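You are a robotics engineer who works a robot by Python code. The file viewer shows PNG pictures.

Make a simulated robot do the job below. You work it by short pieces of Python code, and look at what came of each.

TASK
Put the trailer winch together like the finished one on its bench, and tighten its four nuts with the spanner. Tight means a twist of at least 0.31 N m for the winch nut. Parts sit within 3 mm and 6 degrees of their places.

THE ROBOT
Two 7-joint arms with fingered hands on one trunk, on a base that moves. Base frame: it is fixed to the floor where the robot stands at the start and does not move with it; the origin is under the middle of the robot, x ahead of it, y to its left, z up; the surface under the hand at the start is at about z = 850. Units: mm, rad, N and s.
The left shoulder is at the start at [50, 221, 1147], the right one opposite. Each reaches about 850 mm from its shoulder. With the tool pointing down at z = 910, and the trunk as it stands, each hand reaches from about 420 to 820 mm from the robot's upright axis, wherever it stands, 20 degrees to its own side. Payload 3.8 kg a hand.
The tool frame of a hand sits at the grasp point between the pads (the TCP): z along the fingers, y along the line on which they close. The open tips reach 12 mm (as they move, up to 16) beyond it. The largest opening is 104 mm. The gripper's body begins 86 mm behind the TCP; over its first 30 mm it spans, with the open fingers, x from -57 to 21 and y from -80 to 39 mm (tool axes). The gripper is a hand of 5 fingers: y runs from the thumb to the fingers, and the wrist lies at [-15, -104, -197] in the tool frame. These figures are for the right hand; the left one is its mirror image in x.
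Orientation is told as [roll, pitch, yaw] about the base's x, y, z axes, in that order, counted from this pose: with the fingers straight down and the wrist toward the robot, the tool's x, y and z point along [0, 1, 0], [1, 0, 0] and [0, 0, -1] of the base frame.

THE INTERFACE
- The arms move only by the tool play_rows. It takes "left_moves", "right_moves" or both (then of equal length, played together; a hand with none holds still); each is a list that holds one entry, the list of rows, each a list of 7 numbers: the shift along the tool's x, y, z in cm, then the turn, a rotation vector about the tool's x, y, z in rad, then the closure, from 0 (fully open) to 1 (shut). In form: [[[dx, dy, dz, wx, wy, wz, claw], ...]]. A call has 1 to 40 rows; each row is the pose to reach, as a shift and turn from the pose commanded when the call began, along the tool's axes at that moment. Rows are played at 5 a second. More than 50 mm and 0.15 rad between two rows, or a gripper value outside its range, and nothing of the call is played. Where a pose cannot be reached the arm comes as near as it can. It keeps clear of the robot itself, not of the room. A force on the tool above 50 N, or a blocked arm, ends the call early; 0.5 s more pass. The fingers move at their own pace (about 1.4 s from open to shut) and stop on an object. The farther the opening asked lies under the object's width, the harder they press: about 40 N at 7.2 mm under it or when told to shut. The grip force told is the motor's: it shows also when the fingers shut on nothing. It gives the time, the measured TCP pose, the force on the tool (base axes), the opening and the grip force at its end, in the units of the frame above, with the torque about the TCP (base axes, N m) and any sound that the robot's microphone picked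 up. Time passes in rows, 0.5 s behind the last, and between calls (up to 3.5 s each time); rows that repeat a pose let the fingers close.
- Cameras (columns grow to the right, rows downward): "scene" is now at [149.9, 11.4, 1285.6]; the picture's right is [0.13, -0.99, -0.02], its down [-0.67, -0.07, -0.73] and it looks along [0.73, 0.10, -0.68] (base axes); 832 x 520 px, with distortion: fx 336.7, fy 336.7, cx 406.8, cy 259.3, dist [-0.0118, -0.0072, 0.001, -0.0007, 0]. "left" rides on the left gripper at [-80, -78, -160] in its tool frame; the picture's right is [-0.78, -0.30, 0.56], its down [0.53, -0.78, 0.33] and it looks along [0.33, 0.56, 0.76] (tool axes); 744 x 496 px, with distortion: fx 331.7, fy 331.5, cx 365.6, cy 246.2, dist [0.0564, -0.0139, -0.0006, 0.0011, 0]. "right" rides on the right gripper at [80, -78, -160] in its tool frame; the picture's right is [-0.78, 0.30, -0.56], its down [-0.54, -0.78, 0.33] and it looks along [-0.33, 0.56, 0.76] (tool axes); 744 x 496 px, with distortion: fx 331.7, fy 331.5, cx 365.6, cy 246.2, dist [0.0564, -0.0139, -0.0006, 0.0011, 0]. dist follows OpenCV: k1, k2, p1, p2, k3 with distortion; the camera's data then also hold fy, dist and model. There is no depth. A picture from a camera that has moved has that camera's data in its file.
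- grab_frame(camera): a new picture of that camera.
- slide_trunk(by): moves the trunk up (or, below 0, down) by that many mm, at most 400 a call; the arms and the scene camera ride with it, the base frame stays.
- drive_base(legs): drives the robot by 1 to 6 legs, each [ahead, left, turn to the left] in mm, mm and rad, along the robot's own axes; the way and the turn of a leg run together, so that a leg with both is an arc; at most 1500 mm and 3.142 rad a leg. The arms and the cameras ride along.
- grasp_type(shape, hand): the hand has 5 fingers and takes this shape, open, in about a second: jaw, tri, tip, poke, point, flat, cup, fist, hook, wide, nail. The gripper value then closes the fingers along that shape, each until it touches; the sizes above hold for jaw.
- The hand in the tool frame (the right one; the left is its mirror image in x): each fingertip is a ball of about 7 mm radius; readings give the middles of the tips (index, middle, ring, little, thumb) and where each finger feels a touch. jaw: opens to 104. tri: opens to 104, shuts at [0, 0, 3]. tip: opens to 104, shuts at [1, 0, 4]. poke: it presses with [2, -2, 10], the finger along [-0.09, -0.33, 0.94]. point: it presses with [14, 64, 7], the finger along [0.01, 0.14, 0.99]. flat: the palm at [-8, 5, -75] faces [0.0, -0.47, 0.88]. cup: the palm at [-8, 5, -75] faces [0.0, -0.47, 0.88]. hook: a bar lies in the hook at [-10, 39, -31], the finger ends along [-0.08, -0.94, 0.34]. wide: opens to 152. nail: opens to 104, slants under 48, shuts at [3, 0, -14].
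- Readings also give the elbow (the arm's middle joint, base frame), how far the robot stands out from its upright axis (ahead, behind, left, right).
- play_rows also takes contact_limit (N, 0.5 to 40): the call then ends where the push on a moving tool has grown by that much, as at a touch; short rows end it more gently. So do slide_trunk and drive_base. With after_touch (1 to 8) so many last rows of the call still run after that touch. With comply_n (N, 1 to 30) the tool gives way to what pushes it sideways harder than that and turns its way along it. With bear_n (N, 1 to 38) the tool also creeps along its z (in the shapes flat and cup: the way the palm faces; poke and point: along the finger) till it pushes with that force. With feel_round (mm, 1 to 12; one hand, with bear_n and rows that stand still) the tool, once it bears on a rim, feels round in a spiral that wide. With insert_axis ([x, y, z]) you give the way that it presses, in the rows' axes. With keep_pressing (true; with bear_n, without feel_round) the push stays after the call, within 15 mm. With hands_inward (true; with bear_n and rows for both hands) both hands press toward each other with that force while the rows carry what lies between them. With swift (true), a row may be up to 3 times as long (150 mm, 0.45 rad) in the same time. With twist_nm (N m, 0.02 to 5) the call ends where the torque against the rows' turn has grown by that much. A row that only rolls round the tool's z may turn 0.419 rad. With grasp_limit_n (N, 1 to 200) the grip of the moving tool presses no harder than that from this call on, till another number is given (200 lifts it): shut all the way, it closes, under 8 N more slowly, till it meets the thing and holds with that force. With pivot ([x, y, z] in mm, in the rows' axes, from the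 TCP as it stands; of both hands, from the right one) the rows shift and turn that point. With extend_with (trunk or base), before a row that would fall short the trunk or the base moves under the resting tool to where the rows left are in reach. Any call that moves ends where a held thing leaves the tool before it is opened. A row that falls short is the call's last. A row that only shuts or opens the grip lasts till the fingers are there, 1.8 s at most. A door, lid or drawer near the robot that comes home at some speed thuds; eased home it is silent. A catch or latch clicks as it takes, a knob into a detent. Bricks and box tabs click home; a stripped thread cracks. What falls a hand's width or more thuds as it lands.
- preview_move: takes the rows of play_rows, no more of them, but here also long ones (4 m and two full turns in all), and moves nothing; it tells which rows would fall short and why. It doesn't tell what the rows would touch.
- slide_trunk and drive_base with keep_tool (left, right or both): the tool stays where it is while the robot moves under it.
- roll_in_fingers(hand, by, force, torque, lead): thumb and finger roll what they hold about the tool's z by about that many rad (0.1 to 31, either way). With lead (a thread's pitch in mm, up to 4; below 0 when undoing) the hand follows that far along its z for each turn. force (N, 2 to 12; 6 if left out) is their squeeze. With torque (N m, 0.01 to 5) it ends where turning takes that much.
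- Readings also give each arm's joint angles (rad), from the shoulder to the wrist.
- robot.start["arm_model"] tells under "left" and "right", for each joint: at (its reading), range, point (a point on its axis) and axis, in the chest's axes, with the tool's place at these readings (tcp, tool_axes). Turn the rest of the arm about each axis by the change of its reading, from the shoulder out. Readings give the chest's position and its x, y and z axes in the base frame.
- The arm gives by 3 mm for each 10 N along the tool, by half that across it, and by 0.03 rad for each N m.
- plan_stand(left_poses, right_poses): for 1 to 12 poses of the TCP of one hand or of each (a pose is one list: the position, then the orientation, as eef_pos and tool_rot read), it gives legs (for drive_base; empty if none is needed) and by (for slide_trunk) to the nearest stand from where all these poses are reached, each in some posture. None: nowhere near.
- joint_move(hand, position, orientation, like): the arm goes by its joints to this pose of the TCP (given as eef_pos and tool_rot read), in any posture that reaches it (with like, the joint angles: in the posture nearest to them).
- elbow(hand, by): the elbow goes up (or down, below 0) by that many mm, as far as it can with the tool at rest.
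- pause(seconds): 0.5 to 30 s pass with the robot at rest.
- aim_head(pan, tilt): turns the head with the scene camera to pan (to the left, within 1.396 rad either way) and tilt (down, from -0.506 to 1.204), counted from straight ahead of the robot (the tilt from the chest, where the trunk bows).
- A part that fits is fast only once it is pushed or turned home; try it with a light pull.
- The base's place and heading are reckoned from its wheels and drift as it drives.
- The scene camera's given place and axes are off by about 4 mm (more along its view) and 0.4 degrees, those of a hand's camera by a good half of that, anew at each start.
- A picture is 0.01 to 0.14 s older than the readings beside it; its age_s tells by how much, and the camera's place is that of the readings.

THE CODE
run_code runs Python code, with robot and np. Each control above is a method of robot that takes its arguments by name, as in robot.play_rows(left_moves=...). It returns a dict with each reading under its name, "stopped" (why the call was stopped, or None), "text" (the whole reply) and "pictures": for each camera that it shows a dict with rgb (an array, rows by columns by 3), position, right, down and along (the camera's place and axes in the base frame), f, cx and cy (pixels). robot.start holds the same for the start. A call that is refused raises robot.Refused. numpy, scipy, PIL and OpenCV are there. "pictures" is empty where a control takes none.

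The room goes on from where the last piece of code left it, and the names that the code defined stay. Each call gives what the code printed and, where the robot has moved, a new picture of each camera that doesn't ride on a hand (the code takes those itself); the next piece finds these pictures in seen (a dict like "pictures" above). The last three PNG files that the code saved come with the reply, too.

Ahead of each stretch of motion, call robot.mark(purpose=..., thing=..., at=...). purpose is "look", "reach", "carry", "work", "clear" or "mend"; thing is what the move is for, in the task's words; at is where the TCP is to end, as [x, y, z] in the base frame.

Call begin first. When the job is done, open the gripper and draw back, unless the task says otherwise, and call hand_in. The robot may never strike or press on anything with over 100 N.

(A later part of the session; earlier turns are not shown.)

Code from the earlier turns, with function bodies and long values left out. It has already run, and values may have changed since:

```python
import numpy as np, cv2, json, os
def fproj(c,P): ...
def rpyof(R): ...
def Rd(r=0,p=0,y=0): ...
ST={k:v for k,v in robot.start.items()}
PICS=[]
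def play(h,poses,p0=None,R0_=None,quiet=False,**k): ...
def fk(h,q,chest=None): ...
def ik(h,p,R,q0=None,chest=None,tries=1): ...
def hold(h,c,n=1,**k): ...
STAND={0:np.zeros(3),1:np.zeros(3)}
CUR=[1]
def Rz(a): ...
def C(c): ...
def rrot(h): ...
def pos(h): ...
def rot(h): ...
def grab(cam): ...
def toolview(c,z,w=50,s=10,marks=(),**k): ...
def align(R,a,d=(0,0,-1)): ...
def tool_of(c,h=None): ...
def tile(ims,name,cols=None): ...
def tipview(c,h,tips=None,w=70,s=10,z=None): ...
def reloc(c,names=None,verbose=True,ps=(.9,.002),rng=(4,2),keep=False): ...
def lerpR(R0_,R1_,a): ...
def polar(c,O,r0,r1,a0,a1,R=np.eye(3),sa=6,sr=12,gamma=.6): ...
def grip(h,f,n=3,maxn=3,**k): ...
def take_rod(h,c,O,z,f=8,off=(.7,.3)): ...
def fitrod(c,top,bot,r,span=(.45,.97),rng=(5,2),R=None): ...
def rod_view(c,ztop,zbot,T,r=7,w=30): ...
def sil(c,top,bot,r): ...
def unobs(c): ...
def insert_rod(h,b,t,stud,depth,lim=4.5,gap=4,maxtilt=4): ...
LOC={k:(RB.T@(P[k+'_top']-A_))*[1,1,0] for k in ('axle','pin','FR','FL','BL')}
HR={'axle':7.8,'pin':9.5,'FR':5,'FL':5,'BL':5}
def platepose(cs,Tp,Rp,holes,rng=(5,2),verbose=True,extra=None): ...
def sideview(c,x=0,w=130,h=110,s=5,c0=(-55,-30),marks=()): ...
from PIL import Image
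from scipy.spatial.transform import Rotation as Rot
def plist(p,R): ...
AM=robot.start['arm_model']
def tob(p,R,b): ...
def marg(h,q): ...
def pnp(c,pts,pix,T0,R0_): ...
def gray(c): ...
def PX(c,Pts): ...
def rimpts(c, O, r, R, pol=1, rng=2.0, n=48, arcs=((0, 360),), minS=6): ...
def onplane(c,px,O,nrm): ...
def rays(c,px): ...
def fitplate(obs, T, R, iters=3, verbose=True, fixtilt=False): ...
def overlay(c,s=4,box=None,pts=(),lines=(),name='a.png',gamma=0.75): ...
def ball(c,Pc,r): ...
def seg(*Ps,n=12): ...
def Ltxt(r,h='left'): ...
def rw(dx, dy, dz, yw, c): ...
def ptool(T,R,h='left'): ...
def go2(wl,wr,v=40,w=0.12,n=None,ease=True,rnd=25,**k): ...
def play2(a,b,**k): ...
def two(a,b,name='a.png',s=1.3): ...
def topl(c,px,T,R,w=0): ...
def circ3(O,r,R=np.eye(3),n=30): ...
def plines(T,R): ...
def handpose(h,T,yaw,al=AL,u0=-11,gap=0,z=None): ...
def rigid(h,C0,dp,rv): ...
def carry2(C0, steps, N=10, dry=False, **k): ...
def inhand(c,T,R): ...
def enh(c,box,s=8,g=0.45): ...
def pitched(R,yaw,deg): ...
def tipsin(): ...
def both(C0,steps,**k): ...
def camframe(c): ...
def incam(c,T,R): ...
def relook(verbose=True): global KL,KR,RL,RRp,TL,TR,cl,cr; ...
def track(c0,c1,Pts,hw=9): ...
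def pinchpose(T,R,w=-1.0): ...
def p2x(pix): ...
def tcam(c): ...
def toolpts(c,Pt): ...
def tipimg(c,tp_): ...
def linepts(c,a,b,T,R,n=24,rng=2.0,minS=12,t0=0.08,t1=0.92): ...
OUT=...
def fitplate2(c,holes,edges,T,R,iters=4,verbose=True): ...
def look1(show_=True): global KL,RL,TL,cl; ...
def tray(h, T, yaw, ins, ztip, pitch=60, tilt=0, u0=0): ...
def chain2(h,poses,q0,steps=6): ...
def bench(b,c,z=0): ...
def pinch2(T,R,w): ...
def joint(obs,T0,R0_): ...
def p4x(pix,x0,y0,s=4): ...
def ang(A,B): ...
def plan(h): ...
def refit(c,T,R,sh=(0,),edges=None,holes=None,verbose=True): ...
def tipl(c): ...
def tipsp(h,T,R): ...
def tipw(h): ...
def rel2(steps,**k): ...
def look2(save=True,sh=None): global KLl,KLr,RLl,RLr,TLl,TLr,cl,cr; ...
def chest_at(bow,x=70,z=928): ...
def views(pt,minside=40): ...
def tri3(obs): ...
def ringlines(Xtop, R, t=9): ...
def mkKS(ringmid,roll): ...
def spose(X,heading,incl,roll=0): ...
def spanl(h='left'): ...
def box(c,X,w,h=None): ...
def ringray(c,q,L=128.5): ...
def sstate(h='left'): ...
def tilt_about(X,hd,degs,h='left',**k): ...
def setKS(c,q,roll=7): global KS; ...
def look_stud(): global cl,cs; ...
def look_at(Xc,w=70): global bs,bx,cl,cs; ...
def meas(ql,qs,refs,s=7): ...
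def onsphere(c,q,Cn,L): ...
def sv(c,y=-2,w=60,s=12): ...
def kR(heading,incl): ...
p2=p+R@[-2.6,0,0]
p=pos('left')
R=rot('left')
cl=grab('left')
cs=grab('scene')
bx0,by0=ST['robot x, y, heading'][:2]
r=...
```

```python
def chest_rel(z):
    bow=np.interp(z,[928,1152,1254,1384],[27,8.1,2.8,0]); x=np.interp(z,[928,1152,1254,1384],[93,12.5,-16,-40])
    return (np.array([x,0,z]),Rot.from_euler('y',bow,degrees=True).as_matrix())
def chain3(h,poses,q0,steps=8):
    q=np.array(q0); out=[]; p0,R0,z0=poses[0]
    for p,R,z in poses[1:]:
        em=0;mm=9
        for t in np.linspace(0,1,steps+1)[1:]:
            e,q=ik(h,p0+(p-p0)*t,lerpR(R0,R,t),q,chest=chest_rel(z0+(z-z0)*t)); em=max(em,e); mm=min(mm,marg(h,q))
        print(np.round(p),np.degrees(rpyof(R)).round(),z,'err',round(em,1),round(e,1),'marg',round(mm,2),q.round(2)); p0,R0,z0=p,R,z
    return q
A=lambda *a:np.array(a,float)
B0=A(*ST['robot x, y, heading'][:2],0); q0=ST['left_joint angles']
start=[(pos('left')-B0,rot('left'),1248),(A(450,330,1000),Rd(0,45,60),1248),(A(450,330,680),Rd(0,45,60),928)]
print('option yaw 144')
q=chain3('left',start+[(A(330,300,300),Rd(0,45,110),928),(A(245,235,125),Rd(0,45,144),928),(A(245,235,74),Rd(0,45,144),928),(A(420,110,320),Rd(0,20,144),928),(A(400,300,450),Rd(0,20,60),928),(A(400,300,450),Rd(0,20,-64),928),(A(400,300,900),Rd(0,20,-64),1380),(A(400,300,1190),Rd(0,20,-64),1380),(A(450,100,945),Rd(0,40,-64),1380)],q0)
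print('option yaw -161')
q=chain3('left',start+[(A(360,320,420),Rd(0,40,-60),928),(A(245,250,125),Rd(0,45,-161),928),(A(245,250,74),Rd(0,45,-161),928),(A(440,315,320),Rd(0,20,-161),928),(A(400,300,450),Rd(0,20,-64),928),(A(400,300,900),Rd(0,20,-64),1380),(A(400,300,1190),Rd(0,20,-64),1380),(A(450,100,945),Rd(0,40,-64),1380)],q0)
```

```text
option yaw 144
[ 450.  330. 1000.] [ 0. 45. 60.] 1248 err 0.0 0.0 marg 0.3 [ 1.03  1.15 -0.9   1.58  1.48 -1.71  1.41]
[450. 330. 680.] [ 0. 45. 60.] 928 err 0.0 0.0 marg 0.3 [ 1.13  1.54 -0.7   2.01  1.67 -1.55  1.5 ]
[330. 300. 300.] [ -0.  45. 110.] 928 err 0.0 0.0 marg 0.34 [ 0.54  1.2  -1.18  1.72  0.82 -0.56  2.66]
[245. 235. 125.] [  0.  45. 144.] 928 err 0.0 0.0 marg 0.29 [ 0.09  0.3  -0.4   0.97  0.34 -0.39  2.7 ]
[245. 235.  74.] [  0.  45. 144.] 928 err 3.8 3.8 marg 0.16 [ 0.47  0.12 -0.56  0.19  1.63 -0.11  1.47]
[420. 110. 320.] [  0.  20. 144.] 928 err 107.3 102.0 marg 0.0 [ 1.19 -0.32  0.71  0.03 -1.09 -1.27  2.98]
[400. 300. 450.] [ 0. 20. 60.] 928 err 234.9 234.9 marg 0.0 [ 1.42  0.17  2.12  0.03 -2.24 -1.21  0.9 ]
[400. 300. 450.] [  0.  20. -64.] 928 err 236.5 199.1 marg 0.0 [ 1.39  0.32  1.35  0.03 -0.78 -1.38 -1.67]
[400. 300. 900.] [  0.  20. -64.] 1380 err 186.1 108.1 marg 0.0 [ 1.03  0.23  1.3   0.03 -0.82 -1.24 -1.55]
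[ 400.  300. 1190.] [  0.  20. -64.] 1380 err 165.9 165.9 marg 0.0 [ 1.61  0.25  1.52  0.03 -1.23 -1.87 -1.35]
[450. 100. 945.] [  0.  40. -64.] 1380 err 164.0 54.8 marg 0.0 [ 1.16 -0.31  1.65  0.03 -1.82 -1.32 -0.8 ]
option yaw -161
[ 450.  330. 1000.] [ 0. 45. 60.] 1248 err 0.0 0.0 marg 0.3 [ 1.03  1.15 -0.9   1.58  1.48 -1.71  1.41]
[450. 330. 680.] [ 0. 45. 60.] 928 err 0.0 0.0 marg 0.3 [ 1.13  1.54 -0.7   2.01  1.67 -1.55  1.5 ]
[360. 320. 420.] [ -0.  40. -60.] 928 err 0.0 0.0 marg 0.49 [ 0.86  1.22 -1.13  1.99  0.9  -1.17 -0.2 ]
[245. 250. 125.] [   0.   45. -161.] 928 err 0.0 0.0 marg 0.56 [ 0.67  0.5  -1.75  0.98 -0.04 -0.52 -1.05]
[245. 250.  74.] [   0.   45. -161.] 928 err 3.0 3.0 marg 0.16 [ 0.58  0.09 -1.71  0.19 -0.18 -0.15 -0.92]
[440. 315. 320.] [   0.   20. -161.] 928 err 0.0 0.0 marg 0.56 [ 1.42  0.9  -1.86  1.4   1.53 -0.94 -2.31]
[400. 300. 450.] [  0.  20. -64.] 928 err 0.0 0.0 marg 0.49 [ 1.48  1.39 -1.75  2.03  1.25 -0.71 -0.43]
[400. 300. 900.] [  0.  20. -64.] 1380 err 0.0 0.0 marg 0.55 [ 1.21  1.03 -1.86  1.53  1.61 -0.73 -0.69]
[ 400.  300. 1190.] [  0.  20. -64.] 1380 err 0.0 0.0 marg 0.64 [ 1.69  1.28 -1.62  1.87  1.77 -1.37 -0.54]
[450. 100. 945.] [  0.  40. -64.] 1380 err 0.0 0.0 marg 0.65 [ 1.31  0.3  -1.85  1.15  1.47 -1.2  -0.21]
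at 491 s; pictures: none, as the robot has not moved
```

```python
import time
print(STAND, CUR)
print(ST['text'])
c=grab('scene'); cl=grab('left')
overlay(c,2,name='a.png'); overlay(cl,2,lines=spanl(),name='b.png')
```

```text
{0: array([0., 0., 0.]), 1: array([ 0.36, -0.68,  0.  ]), 2: array([ 0.48, -0.37, -0.  ]), 3: array([ 0.48, -0.37, -0.  ]), 4: array([-0.02, -0.37, -0.  ]), 5: array([-0.02, -0.37, -0.  ])} [5]
time: 490.7
left_eef_pos: [572.0, 232.3, 991.5]
left_tool_rot: [3.14, 1.371, -1.503]
left_wrist_force: [-0.8, 0.3, -0.7]
left_wrist_torque: [0.07, 0.01, -0.05]
left_gripper_width: 0.6
left_gripper_force: 11.0
left_shape: tri
left_fingertips: [[-8.6, 8.1, 3.9], [8.9, 5.9, 3.7], [24.6, -3.7, -64.7], [36.8, -6.7, -69.1], [-0.6, -7.9, 2.9]]
left_touch: [[-9.3, 3.7, 4.1], [6.6, 1.1, 3.5], -, -, [-1.1, -3.3, 1.0]]
left_joint angles: [0.733, 0.454, -0.326, 1.052, 1.672, -1.511, 1.686]
left_elbow: [211.5, 437.1, 1056.4]
right_eef_pos: [401.1, -231.3, 1051.0]
right_tool_rot: [0.001, -0.003, -0.004]
right_wrist_force: [0.6, 0.0, 0.7]
right_wrist_torque: [0.03, -0.01, 0.0]
right_gripper_width: 29.1
right_gripper_force: 0.1
right_shape: nail
right_fingertips: [[2.6, 21.9, -14.3], [-9.0, -4.2, -47.9], [-25.7, -7.7, -56.4], [-36.8, -8.1, -61.4], [1.7, -21.8, -15.1]]
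right_joint angles: [1.635, 1.705, -1.571, 2.337, 1.155, -1.072, 0.745]
right_elbow: [13.1, -413.6, 1244.1]
left joints allow a turn about the tool's z of: [2.443, -0.524]
trunk travel left (down, up): [-318.0, 138.0]
robot x, y, heading: [-0.5, 102.8, 0.002]
stands out: [594.0, 318.0, 404.0, 581.0]
chest position: [-16.7, 99.9, 1248.0]
chest axes: [[0.9986, 0.0005, -0.0522], [-0.0005, 1.0, 0.0], [0.0522, 0.0, 0.9986]]
head pan, tilt: [-0.152, 0.798]
at 491 s; pictures: a.png, b.png
```

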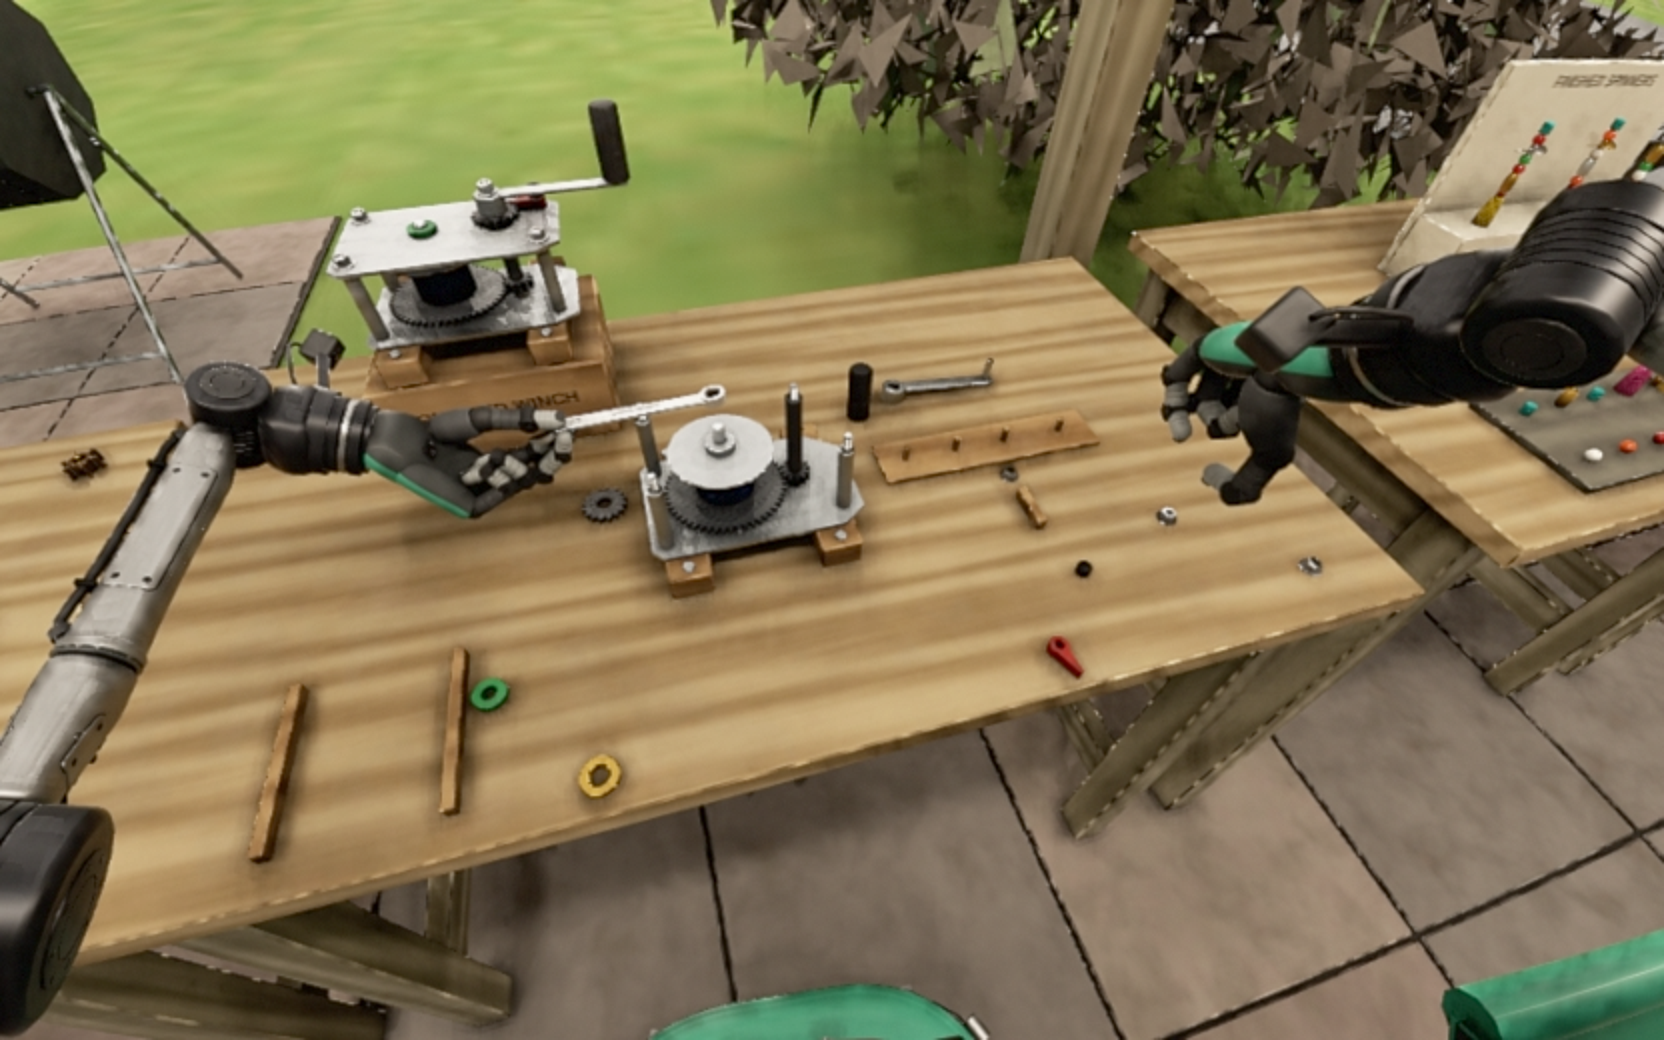

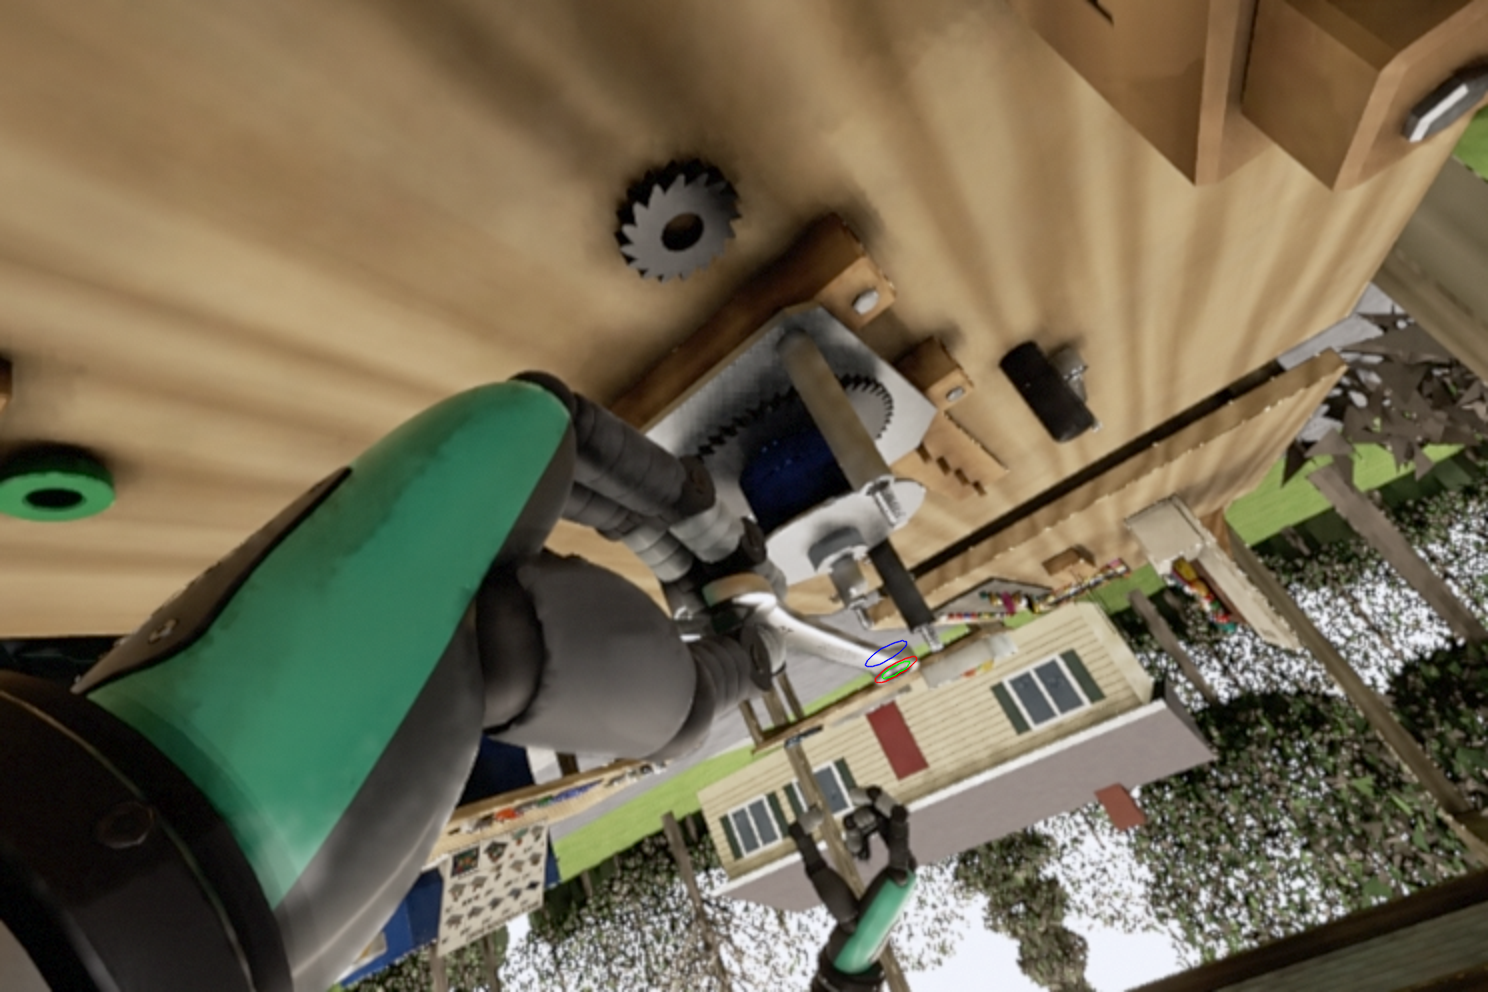

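```python
def sees(c,X,m=10):
    k=C(c); Z=(np.array(X)-k['position'])@np.array([k['right'],k['down'],k['along']]).T
    if Z[2]<50 or np.hypot(Z[0],Z[1])/Z[2]>1.45: return False
    u,v=fproj(k,np.array(X,float))[0]; H,W=c['rgb'].shape[:2]
    return m<u<W-m and m<v<H-m
for X in [(-900,100,0),(-900,100,600),(-700,700,0),(-600,1100,0),(-334,1400,0),(-900,1300,500),(-1500,100,500)]:
    print(X,[(c['id'],c['cam'][0]) for c in PICS if sees(c,X)][-14:])
print(len(PICS))
```

```text
(-900, 100, 0) [(167, 'l'), (168, 'r'), (169, 'l'), (170, 'r'), (172, 'l'), (173, 'r'), (176, 'l'), (198, 'l'), (200, 'l'), (202, 'l'), (204, 'l'), (206, 'l'), (208, 'l'), (221, 'l')]
(-900, 100, 600) [(167, 'l'), (168, 'r'), (169, 'l'), (170, 'r'), (172, 'l'), (173, 'r')]
(-700, 700, 0) [(164, 'r'), (165, 'l'), (166, 'r'), (167, 'l'), (168, 'r'), (169, 'l'), (170, 'r'), (172, 'l'), (173, 'r'), (175, 's'), (176, 'l'), (200, 'l'), (206, 'l'), (208, 'l')]
(-600, 1100, 0) [(130, 'l'), (131, 'l'), (158, 'l'), (161, 'r'), (164, 'r'), (166, 'r'), (167, 'l'), (168, 'r'), (169, 'l'), (170, 'r'), (173, 'r'), (175, 's'), (176, 'l'), (208, 'l')]
(-334, 1400, 0) [(126, 'r'), (127, 'l'), (128, 'l'), (130, 'l'), (131, 'l'), (158, 'l'), (161, 'r'), (164, 'r'), (166, 'r'), (168, 'r'), (170, 'r'), (173, 'r'), (175, 's'), (176, 'l')]
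(-900, 1300, 500) [(93, 'l'), (95, 'l'), (97, 'l'), (99, 'l'), (103, 'l'), (105, 's'), (108, 's'), (125, 'l'), (127, 'l'), (128, 'l'), (130, 'l'), (131, 'l'), (173, 'r'), (176, 'l')]
(-1500, 100, 500) [(167, 'l'), (168, 'r'), (169, 'l'), (170, 'r'), (172, 'l'), (173, 'r')]
243
at 491 s; pictures: none, as the robot has not moved
```

```python
def foot(x,y,hd):
    t=np.linspace(0,2*np.pi,40)
    Pp=np.array([[230,100],[200,240],[112,270],[0,240],[-320,110],[-320,-110],[0,-240],[112,-270],[200,-240],[230,-100],[230,100]],float)
    Q=np.concatenate([np.linspace(Pp[i],Pp[i+1],6) for i in range(len(Pp)-1)])
    return (Rz(np.radians(hd))@np.c_[Q,np.zeros(len(Q))].T).T+[x,y,0]
def safe_lines(c,L):
    out=[]
    for Pp,col in L:
        ok=np.array([sees(c,X,-60) for X in Pp])
        idx=np.where(ok)[0]
        if len(idx)<2: continue
        for g in np.split(idx,np.where(np.diff(idx)>1)[0]+1):
            if len(g)>1: out.append((Pp[g],col))
    return out
L=[(foot(-540,100,0),(255,0,0)),(foot(-560,1050,0),(0,0,255)),(foot(-334,1054,-100),(0,255,0))]
for i,n in zip([173,175,176],'abc'):
    overlay(PICS[i],2,lines=safe_lines(PICS[i],L),name=n+'.png')
```

```text
at 491 s; pictures: a.png, b.png, c.png
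```

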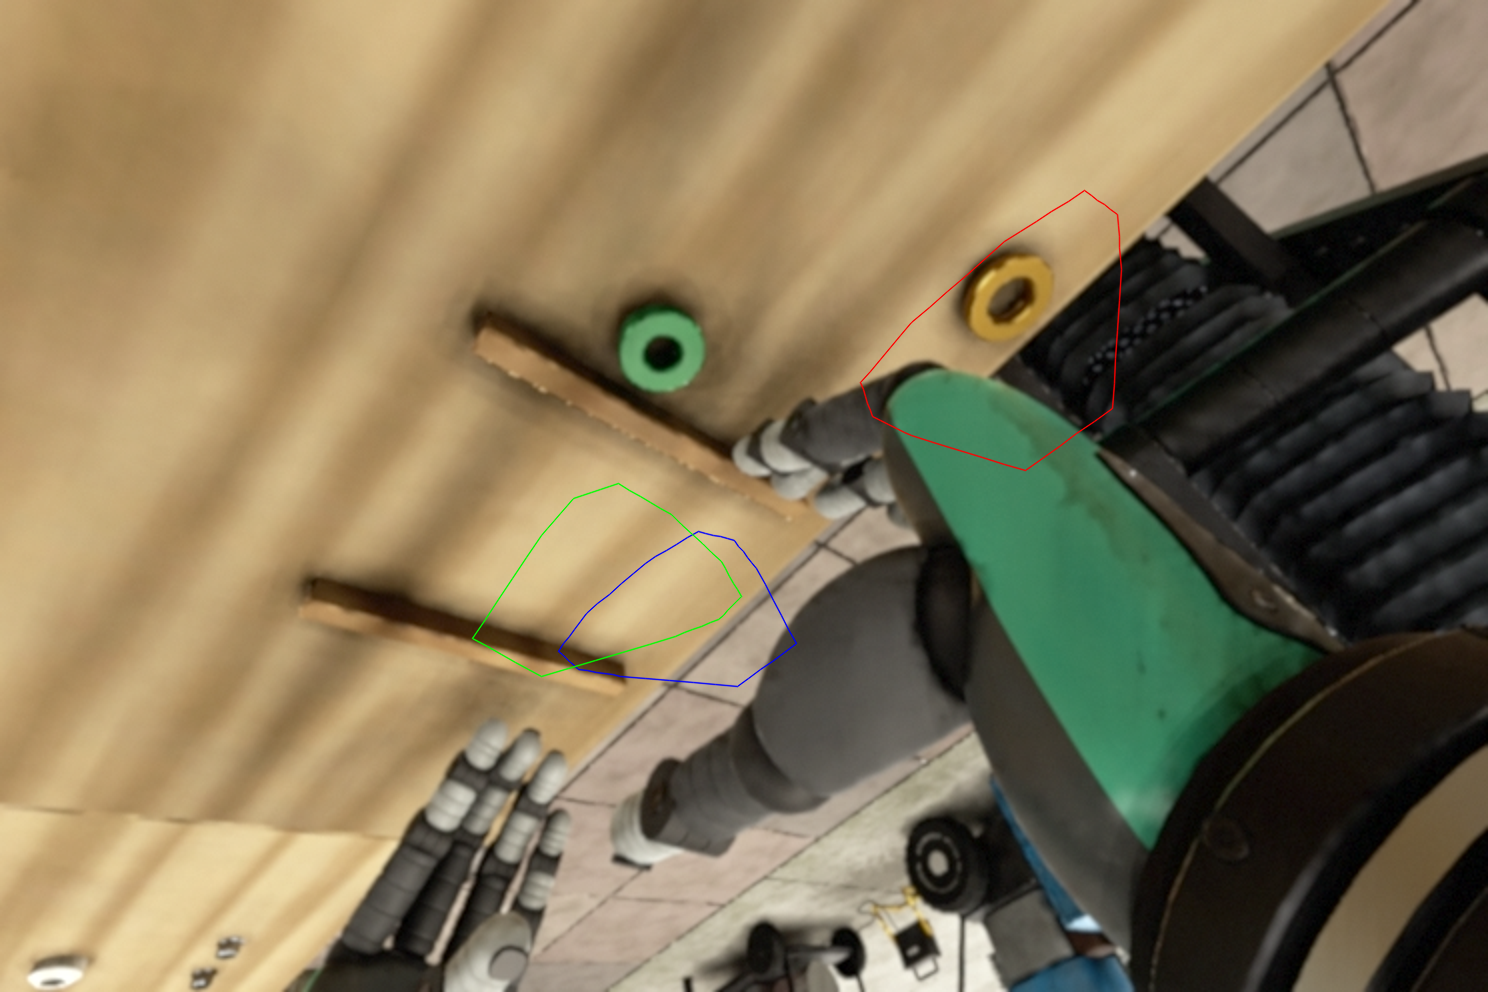

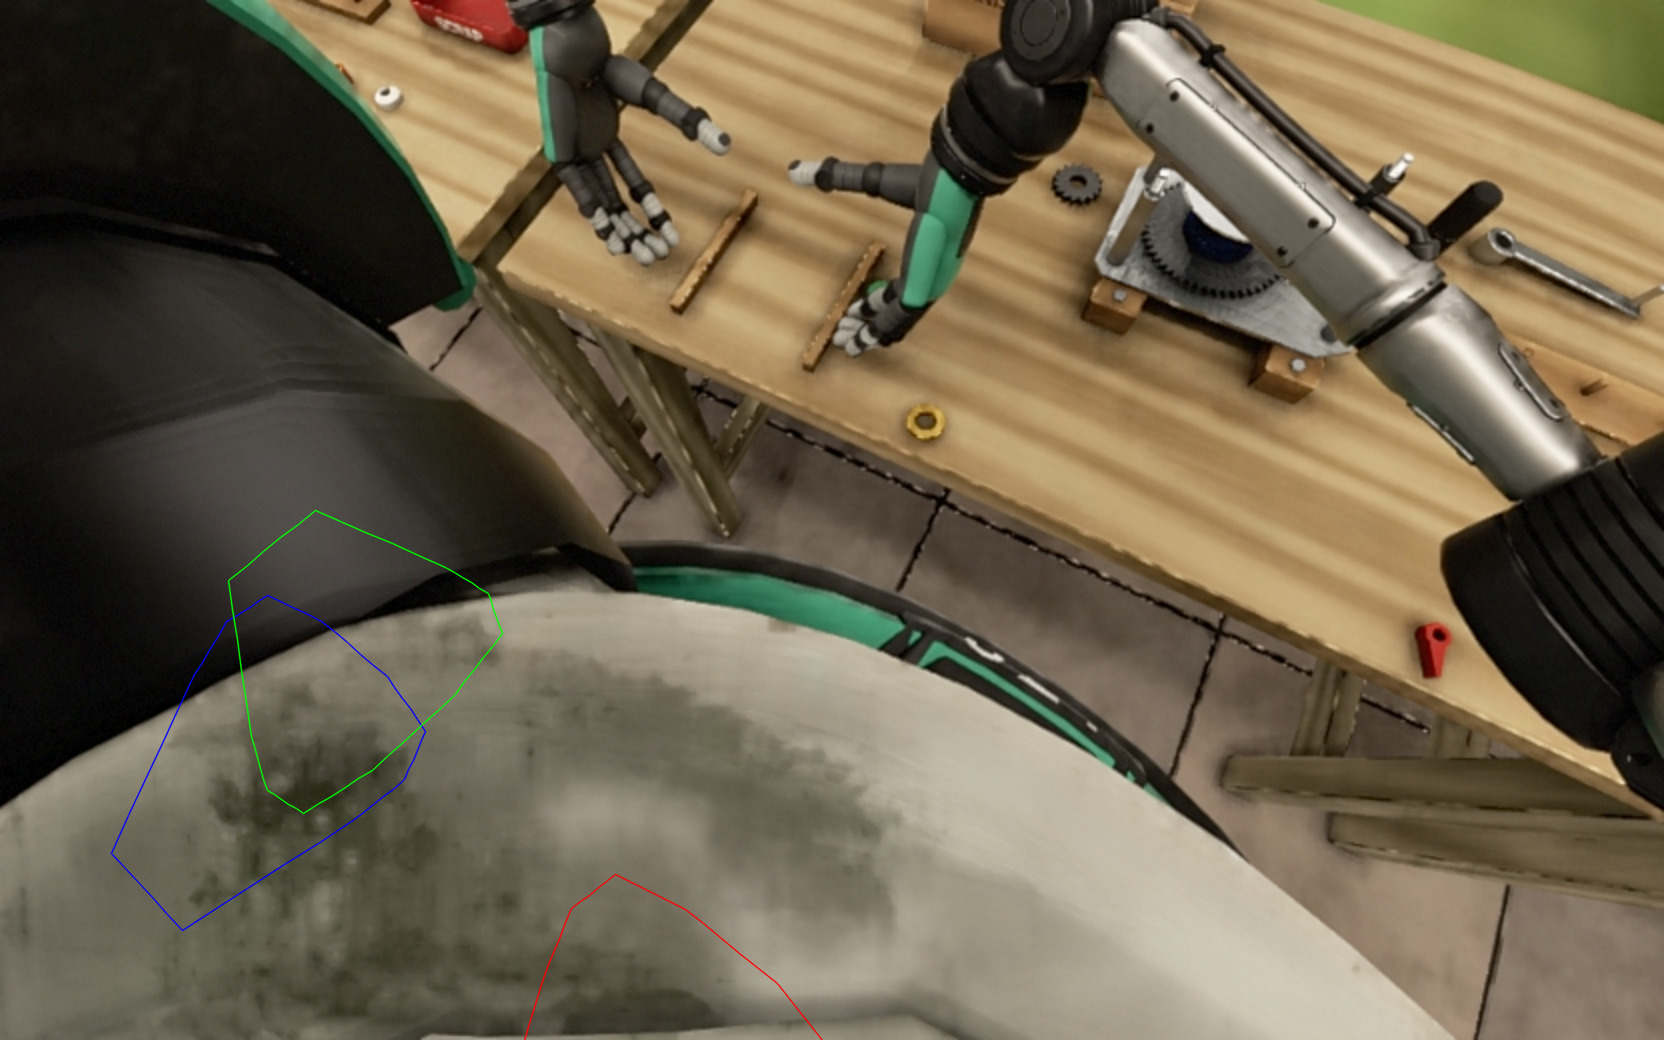

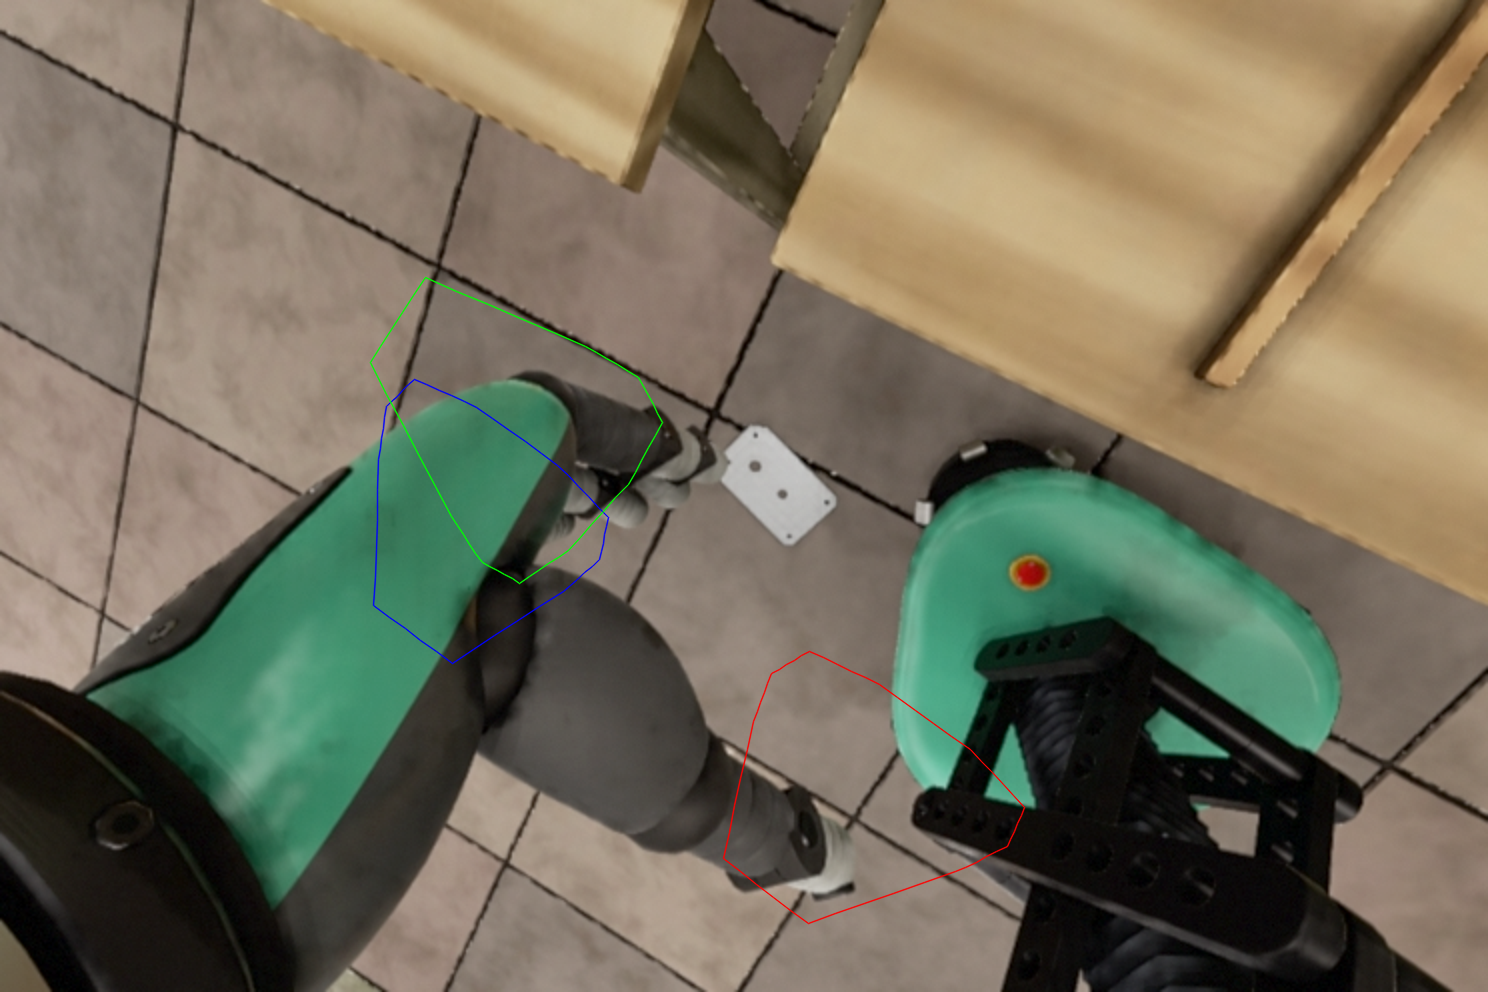

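```python
import math
def sim2(hand,T,mu=0.3,muf=0.7,kp=0.5,h0=9.0,th0=29,dt=1e-4,log=0.25,bore=13.9,tk=8.0):
    # x to the right = towards the handle; plate frame: origin pin base (top face), far edge at -192, near edge +17
    m=0.826; I=m*0.21**2/12; cm=(-0.088,-0.002); ms=0.05; Is=ms*0.15**2/12*3; L=0.128
    a=0.0; px,pz=cm[0],0.002; vx=vz=w=0.0
    th=math.radians(th0); rc=(0.0,0.004+h0/1000)
    sx,sz=rc[0]+0.06*math.cos(th),rc[1]+0.06*math.sin(th); ux=uz=ws=0.0
    st={}; K=2e5; D=60.; out=[]; g=9.81; rb=bore/2000; ht=tk/2000
    def fr(key,N,vt,mu_,k=K*0.5,d=20.):
        s=st.get(key,0.0)+vt*dt; f=-k*s-d*vt
        if abs(f)>mu_*N: f=math.copysign(mu_*N,f); s=-f/k
        st[key]=s; return f
    n=int(T/dt); nl=int(log/dt)
    for it in range(n+1):
        t=it*dt
        if it%20==0: hx,hz,ha=hand(t)
        ca,sa=math.cos(a),math.sin(a); ct,s_=math.cos(th),math.sin(th)
        ox=px-(ca*cm[0]-sa*cm[1]); oz=pz-(sa*cm[0]+ca*cm[1])
        Fx=0;Fz=-m*g;M=0;Gx=0;Gz=-ms*g;Ms=0;Nf=0;Nj=0
        for k,(lx,lz) in enumerate(((-0.192,-0.004),(0.017,-0.004),(-0.192,0.0))):
            X=ox+ca*lx-sa*lz; Z=oz+sa*lx+ca*lz
            if Z<0:
                rx,rz=X-px,Z-pz; N=max(0,-K*Z-D*3*(vz+w*rx)); f=fr(('f',k),N,vx-w*rz,muf); Fx+=f;Fz+=N;M+=rx*N-rz*f;Nf+=N
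            else: st[('f',k)]=0
        cx,cz=sx-0.06*ct,sz-0.06*s_
        cs=[]
        for k,(lx,lz) in enumerate(((rb,ht),(rb,-ht),(-rb,ht),(-rb,-ht),(-0.0105,-ht),(0.0105,-ht))):
            X=cx+ct*lx-s_*lz; Z=cz+s_*lx+ct*lz; qx=ca*(X-ox)+sa*(Z-oz); qz=-sa*(X-ox)+ca*(Z-oz)
            if k<4:
                if qz<0.019 and abs(qx)<0.004 and (0.019-qz)>(0.004-abs(qx)): sg=1 if lx>0 else -1; cs.append((k,X,Z,sg*ca,sg*sa,0.004-sg*qx))
                else: st[k]=0
            else:
                if qz<0: cs.append((k,X,Z,-sa,ca,-qz))
                else: st[k]=0
        for k,X,Z,nx,nz,d in cs:
            r1x,r1z=X-sx,Z-sz; r2x,r2z=X-px,Z-pz
            dvx=ux-ws*r1z-(vx-w*r2z); dvz=uz+ws*r1x-(vz+w*r2x)
            N=max(0,K*d-D*(dvx*nx+dvz*nz)); f=fr(k,N,-dvx*nz+dvz*nx,mu); fx=N*nx-f*nz; fz=N*nz+f*nx
            Gx+=fx;Gz+=fz;Ms+=r1x*fz-r1z*fx;Fx-=fx;Fz-=fz;M-=r2x*fz-r2z*fx
            if k<4: Nj+=N
        rx,rz=(L-0.06)*ct,(L-0.06)*s_
        fx=2500*(hx-sx-rx)-40*(ux-ws*rz); fz=2500*(hz-sz-rz)-40*(uz+ws*rx); mp=kp*(ha-th)-0.02*ws
        Gx+=fx;Gz+=fz;Ms+=rx*fz-rz*fx+mp
        vx+=Fx/m*dt;vz+=Fz/m*dt;w+=M/I*dt;ux+=Gx/ms*dt;uz+=Gz/ms*dt;ws+=Ms/Is*dt
        px+=vx*dt;pz+=vz*dt;a+=w*dt;sx+=ux*dt;sz+=uz*dt;th+=ws*dt
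        h=(-sa*(cx-ox)+ca*(cz-oz))*1000
        if it%nl==0 or h>24: out.append((t,math.degrees(a),math.degrees(th-a),h,fx,fz,mp,Nf,Nj,(ox-0.192*ca)*1000))
        if h>24: break
    return np.array(out)
def chainpt(al,rel,h=9.0,E=(-192,0)):
    a=math.radians(al); t=math.radians(al+rel)
    return (E[0]+192*math.cos(a)-(h+4)*math.sin(a)+128*math.cos(t), E[1]+192*math.sin(a)+(h+4)*math.cos(a)+128*math.sin(t))
def mkhand(K):
    K=np.array(K,float)
    return lambda t:(np.interp(t,K[:,0],K[:,1])/1000,np.interp(t,K[:,0],K[:,2])/1000,math.radians(np.interp(t,K[:,0],K[:,3])))
def planA(amax,dl,jam=33):
    K=[(0,*chainpt(0,29),29),(0.3,*chainpt(0,29),29+dl),(0.7,*chainpt(0,jam),jam+dl)]
    for al in np.linspace(0,amax,13)[1:]: K.append((0.7+2.5*al/amax,*chainpt(al,jam),al+jam+dl))
    t=K[-1][0]
    for k,rl in enumerate(np.linspace(jam,0,7)[1:]):
        x,z=chainpt(amax,rl); K.append((t+0.2*(k+1),x,z+1.0*(k+1)/2,amax+rl+dl))
    t,x,z,an=K[-1]; K.append((t+1,x,z+25,90+dl/2)); K.append((t+2,x,z+25,90+dl/2))
    return K
np.set_printoptions(suppress=True,precision=2,linewidth=170)
t0=time.time()
K=planA(75,15); o=sim2(mkhand(K),K[-1][0],mu=0.3); print('t alpha rel h fx fz M Nf Nj edge'); print(o); print(time.time()-t0)
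```

```text
t alpha rel h fx fz M Nf Nj edge
[[   0.      0.     29.      9.     -0.     -0.      0.      0.      0.   -192.  ]
 [   0.25   -0.     29.27    8.62    0.49   -0.35    0.11    8.95    0.21 -192.  ]
 [   0.5     0.     30.75    8.78   -0.58    1.2     0.13    7.47   28.88 -192.  ]
 [   0.75    1.46   31.4     8.83   -4.12    1.89    0.14    6.67   60.44 -192.14]
 [   1.      8.94   31.45    8.84   -4.48    1.49    0.14    7.6    63.01 -192.66]
 [   1.25   16.46   31.43    8.84   -4.55    0.81    0.14    8.23   61.99 -193.18]
 [   1.5    23.99   31.38    8.83   -4.25    0.31    0.14    8.7    59.55 -193.67]
 [   1.75   31.53   31.3     8.83   -3.83   -0.17    0.14    8.98   55.87 -194.13]
 [   2.     39.04   31.31    8.83   -4.01   -1.28    0.14   10.18   56.33 -194.56]
 [   2.25   46.58   31.27    8.82   -3.7    -2.25    0.14   11.06   54.51 -194.94]
 [   2.5    54.13   31.21    8.82   -3.08   -2.87    0.14   11.61   51.52 -195.27]
 [   2.75   61.69   31.13    8.81   -2.27   -3.05    0.14   11.73   47.26 -195.54]
 [   3.     69.27   30.99    8.81   -1.39   -3.12    0.14   11.64   40.68 -195.75]
 [   3.25   75.53   30.79    8.79   -0.34   -0.81    0.14    9.65   30.78 -195.87]
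 [   3.5    70.98   31.08   18.6     0.34    3.42    0.12    4.82    2.76 -195.79]
 [   3.53   69.14   32.57   24.      0.13    2.93    0.11    5.02    2.35 -195.75]]
1.8166210651397705
at 491 s; pictures: none, as the robot has not moved
```

```python
def planB(amax,dl,up,jam=32):
    K=[(0,*chainpt(0,29),29),(0.3,*chainpt(0,29),29+dl),(0.7,*chainpt(0,jam),jam+dl)]
    for al in np.linspace(0,amax,13)[1:]: K.append((0.7+2.0*al/amax,*chainpt(al,jam),al+jam+dl))
    t,x,z,an=K[-1]; K.append((t+.3,x,z,an))
    if up=='v':
        K.append((t+1.3,x,z+25,an)); K.append((t+2.3,x,z+35,90)); K.append((t+3,x,z+35,90))
    return K
for mu in (0.2,0.3,0.5):
  for amax,dl in ((60,15),(70,15),(75,20),(80,15),(88,15)):
    K=planB(amax,dl,'v'); o=sim2(mkhand(K),K[-1][0],mu=mu,log=0.1)
    print(mu,amax,dl,'end',o[-1][:5].round(1),'hmax',o[:,3].max().round(1),'amax',o[:,1].max().round(0))
```

```text
0.2 60 15 end [ 3.2 57.2 32.9 24.   1. ] hmax 24.0 amax 61.0
0.2 70 15 end [ 3.2 67.2 32.7 24.   0.6] hmax 24.0 amax 71.0
0.2 75 20 end [ 3.3 72.5 31.8 24.   0.4] hmax 24.0 amax 76.0
0.2 80 15 end [ 3.3 78.  30.1 24.   0.1] hmax 24.0 amax 81.0
0.2 88 15 end [ 5.7 84.1  3.4  6.2  0.3] hmax 9.0 amax 97.0
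0.3 60 15 end [ 3.2 57.3 32.6 24.   1. ] hmax 24.0 amax 61.0
0.3 70 15 end [ 3.3 67.6 31.6 24.   0.4] hmax 24.0 amax 71.0
0.3 75 20 end [ 5.7 90.7  0.6  5.8 -0.5] hmax 9.0 amax 93.0
0.3 80 15 end [ 5.7 87.   1.4  6.   0.1] hmax 9.0 amax 90.0
0.3 88 15 end [ 5.7 84.1  3.4  6.2  0.3] hmax 9.0 amax 97.0
0.5 60 15 end [ 5.7 81.5  4.   6.3  0.7] hmax 9.0 amax 95.0
0.5 70 15 end [ 5.7 92.7  0.1  5.8 -0.7] hmax 9.0 amax 96.0
0.5 75 20 end [ 5.7 90.7  0.6  5.8 -0.5] hmax 9.0 amax 93.0
0.5 80 15 end [ 5.7 87.   1.4  6.   0.1] hmax 9.0 amax 90.0
0.5 88 15 end [ 5.7 84.1  3.4  6.2  0.3] hmax 9.0 amax 97.0
at 491 s; pictures: none, as the robot has not moved
```

```python
print(OUT, LOC, HR)
print({h:np.round(AM[h]['range'],2).tolist() for h in AM})
print(fk('left',ST['left_joint angles'],chest_rel(928))[2][0:4])
PINW=A(-120.8,669.8,4); VH=np.radians(-100.4)
def platepose(al,pinw=PINW,vh=VH):
    v=A(np.cos(vh),np.sin(vh),0); u=A(np.sin(vh),-np.cos(vh),0); z=A(0,0,1); a=np.radians(al)
    E=A(pinw[0],pinw[1],0)-31*u+192.3*v
    v2=np.cos(a)*v-np.sin(a)*z; n2=np.sin(a)*v+np.cos(a)*z
    return E-80.3*v2+4*n2,np.array([u,v2,n2]).T
def lefton(T,R,s=10,jam=31,dl=10,h=9):
    s=np.radians(s); j=np.radians(jam)
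    e=A(np.sin(s),-np.cos(s),0); n=A(0,0,1)
    p=A(31,-112,h)+128*(np.cos(j)*e+np.sin(j)*n)
    k=j+np.radians(dl); zt=-(np.cos(k)*e+np.sin(k)*n); yt=-(-np.sin(k)*e+np.cos(k)*n)
    Rt=np.array([np.cross(yt,zt),yt,zt]).T
    return T+R@p-4*(R@zt),R@Rt
def righton(T,R,u0,v0,g,top=True,eps=0):
    g=np.radians(g); zt=A(-np.sin(g),np.cos(g),0); yt=A(0,0,-1. if top else 1.)
    Rt=np.array([np.cross(yt,zt),yt,zt]).T@Rot.from_euler('x',eps,degrees=True).as_matrix()
    return T+R@A(u0,v0,-2)-3*(R@Rt[:,2]),R@Rt
SPH=np.array([[6,10,4,8],[-11,10,4,8],[-27,10,0,8],[-42,12,-12,8],[8,35,-22,11],[-11,37,-22,11],[-28,35,-25,11],[-45,30,-35,10],[8,28,-65,13],[-11,28,-65,13],[-30,28,-67,13],[-46,24,-72,12],[0,-12,3,9],[4,-35,-28,13],[2,-45,-70,22],[-17,-15,-100,40],[-15,-55,-140,40],[-15,-104,-197,45],[80,-78,-160,24],[45,-85,-170,15]],float)
def sph(h,p,R):
    S=SPH.copy()
    if h=='left': S[:,0]*=-1
    return p+S[:,:3]@R.T,S[:,3]
def hh(pl,Rl,pr,Rr):
    a,ra=sph('left',pl,Rl); b,rb=sph('right',pr,Rr)
    return (np.linalg.norm(a[:,None]-b[None],axis=2)-ra[:,None]-rb[None]).min()
def baseclear(X,r,H=290):
    d1=np.minimum(np.hypot(X[:,0]-112,np.abs(X[:,1])-160)-112,np.where(np.abs(X[:,1])<160,X[:,0]-224,1e3))
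    return (np.hypot(np.maximum(d1,0),np.maximum(X[:,2]-H,0))+np.minimum(np.maximum(d1,X[:,2]-H),0)-r).min()
def torel(B,p,R):
    Z=Rz(np.radians(-B[2])); return Z@(p-A(B[0],B[1],0)),Z@R
ch=chest_rel(928)
q=chain3('left',[(A(450,330,1000),Rd(0,45,60),1248),(A(450,330,680),Rd(0,45,60),928),(A(360,320,420),Rd(0,40,-60),928),(A(245,250,125),Rd(0,45,-161),928),(A(245,250,76),Rd(0,45,-161),928)],ST['left_joint angles'])
QL0=q
for yw in(-170,-180,-190,-200,-210,-220):
    q1=QL0
    for t in np.linspace(0,1,7)[1:]:
        e,q1=ik('left',A(245,250,76)*(1-t)+t*A(350,80,285),Rd(0,45*(1-t)-10*t,-161*(1-t)+yw*t),q1,chest=ch)
    print(yw,round(e,1),round(marg('left',q1),2),q1.round(2))
```

```text
[[  66.3   70.5    0. ]
 [  66.3  -95.     0. ]
 [  39.7 -129.2    0. ]
 [ -48.2 -129.2    0. ]
 [ -66.3 -105.     0. ]
 [ -66.3   70.5    0. ]
 [ -55.5   80.3    0. ]
 [  55.5   80.3    0. ]
 [  66.3   70.5    0. ]] {'axle': array([0., 0., 0.]), 'pin': array([  0.01, -70.94,   0.  ]), 'FR': array([ -42.01, -110.09,    0.  ]), 'FL': array([-48.18,  65.17,  -0.  ]), 'BL': array([48.07, 65.17,  0.  ])} {'axle': 9, 'pin': 11, 'FR': 4.4, 'FL': 4.4, 'BL': 4.4}
{'left': [[-1.15, 2.97], [-0.4, 2.57], [-2.57, 2.57], [0.03, 2.51], [-2.86, 2.86], [-2.01, 2.01], [-3.0, 3.0]], 'right': [[-1.15, 2.97], [-0.4, 2.57], [-2.57, 2.57], [0.03, 2.51], [-2.86, 2.86], [-2.01, 2.01], [-3.0, 3.0]]}
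[array([128.37, 152.  , 910.2 ]), array([128.37, 221.1 , 910.2 ]), array([148.8 , 259.48, 834.1 ]), array([224.55, 340.6 , 660.03])]
[450. 330. 680.] [ 0. 45. 60.] 928 err 0.0 0.0 marg 0.28 [ 1.09  1.54 -0.65  2.01  1.67 -1.56  1.5 ]
[360. 320. 420.] [ -0.  40. -60.] 928 err 0.0 0.0 marg 0.49 [ 0.83  1.21 -1.1   1.99  0.9  -1.18 -0.21]
[245. 250. 125.] [   0.   45. -161.] 928 err 0.0 0.0 marg 0.56 [ 0.65  0.5  -1.73  0.98 -0.04 -0.52 -1.07]
[245. 250.  76.] [   0.   45. -161.] 928 err 1.1 1.1 marg 0.16 [ 0.58  0.09 -1.68  0.2  -0.2  -0.16 -0.94]
-170 0.0 0.59 [ 1.19  0.22 -1.67  0.84  1.72 -1.39 -2.41]
-180 0.0 0.49 [ 1.25  0.14 -1.82  0.79  1.76 -1.42 -2.51]
-190 17.3 0.0 [ 1.14 -0.29 -1.44  0.03  1.29 -1.56 -2.93]
-200 0.0 0.32 [ 1.26  0.01 -1.91  0.72  1.64 -1.52 -2.69]
-210 0.0 0.24 [ 1.26 -0.03 -1.96  0.71  1.56 -1.55 -2.76]
-220 0.0 0.17 [ 1.28 -0.07 -2.07  0.73  1.55 -1.55 -2.83]
at 491 s; pictures: none, as the robot has not moved
```

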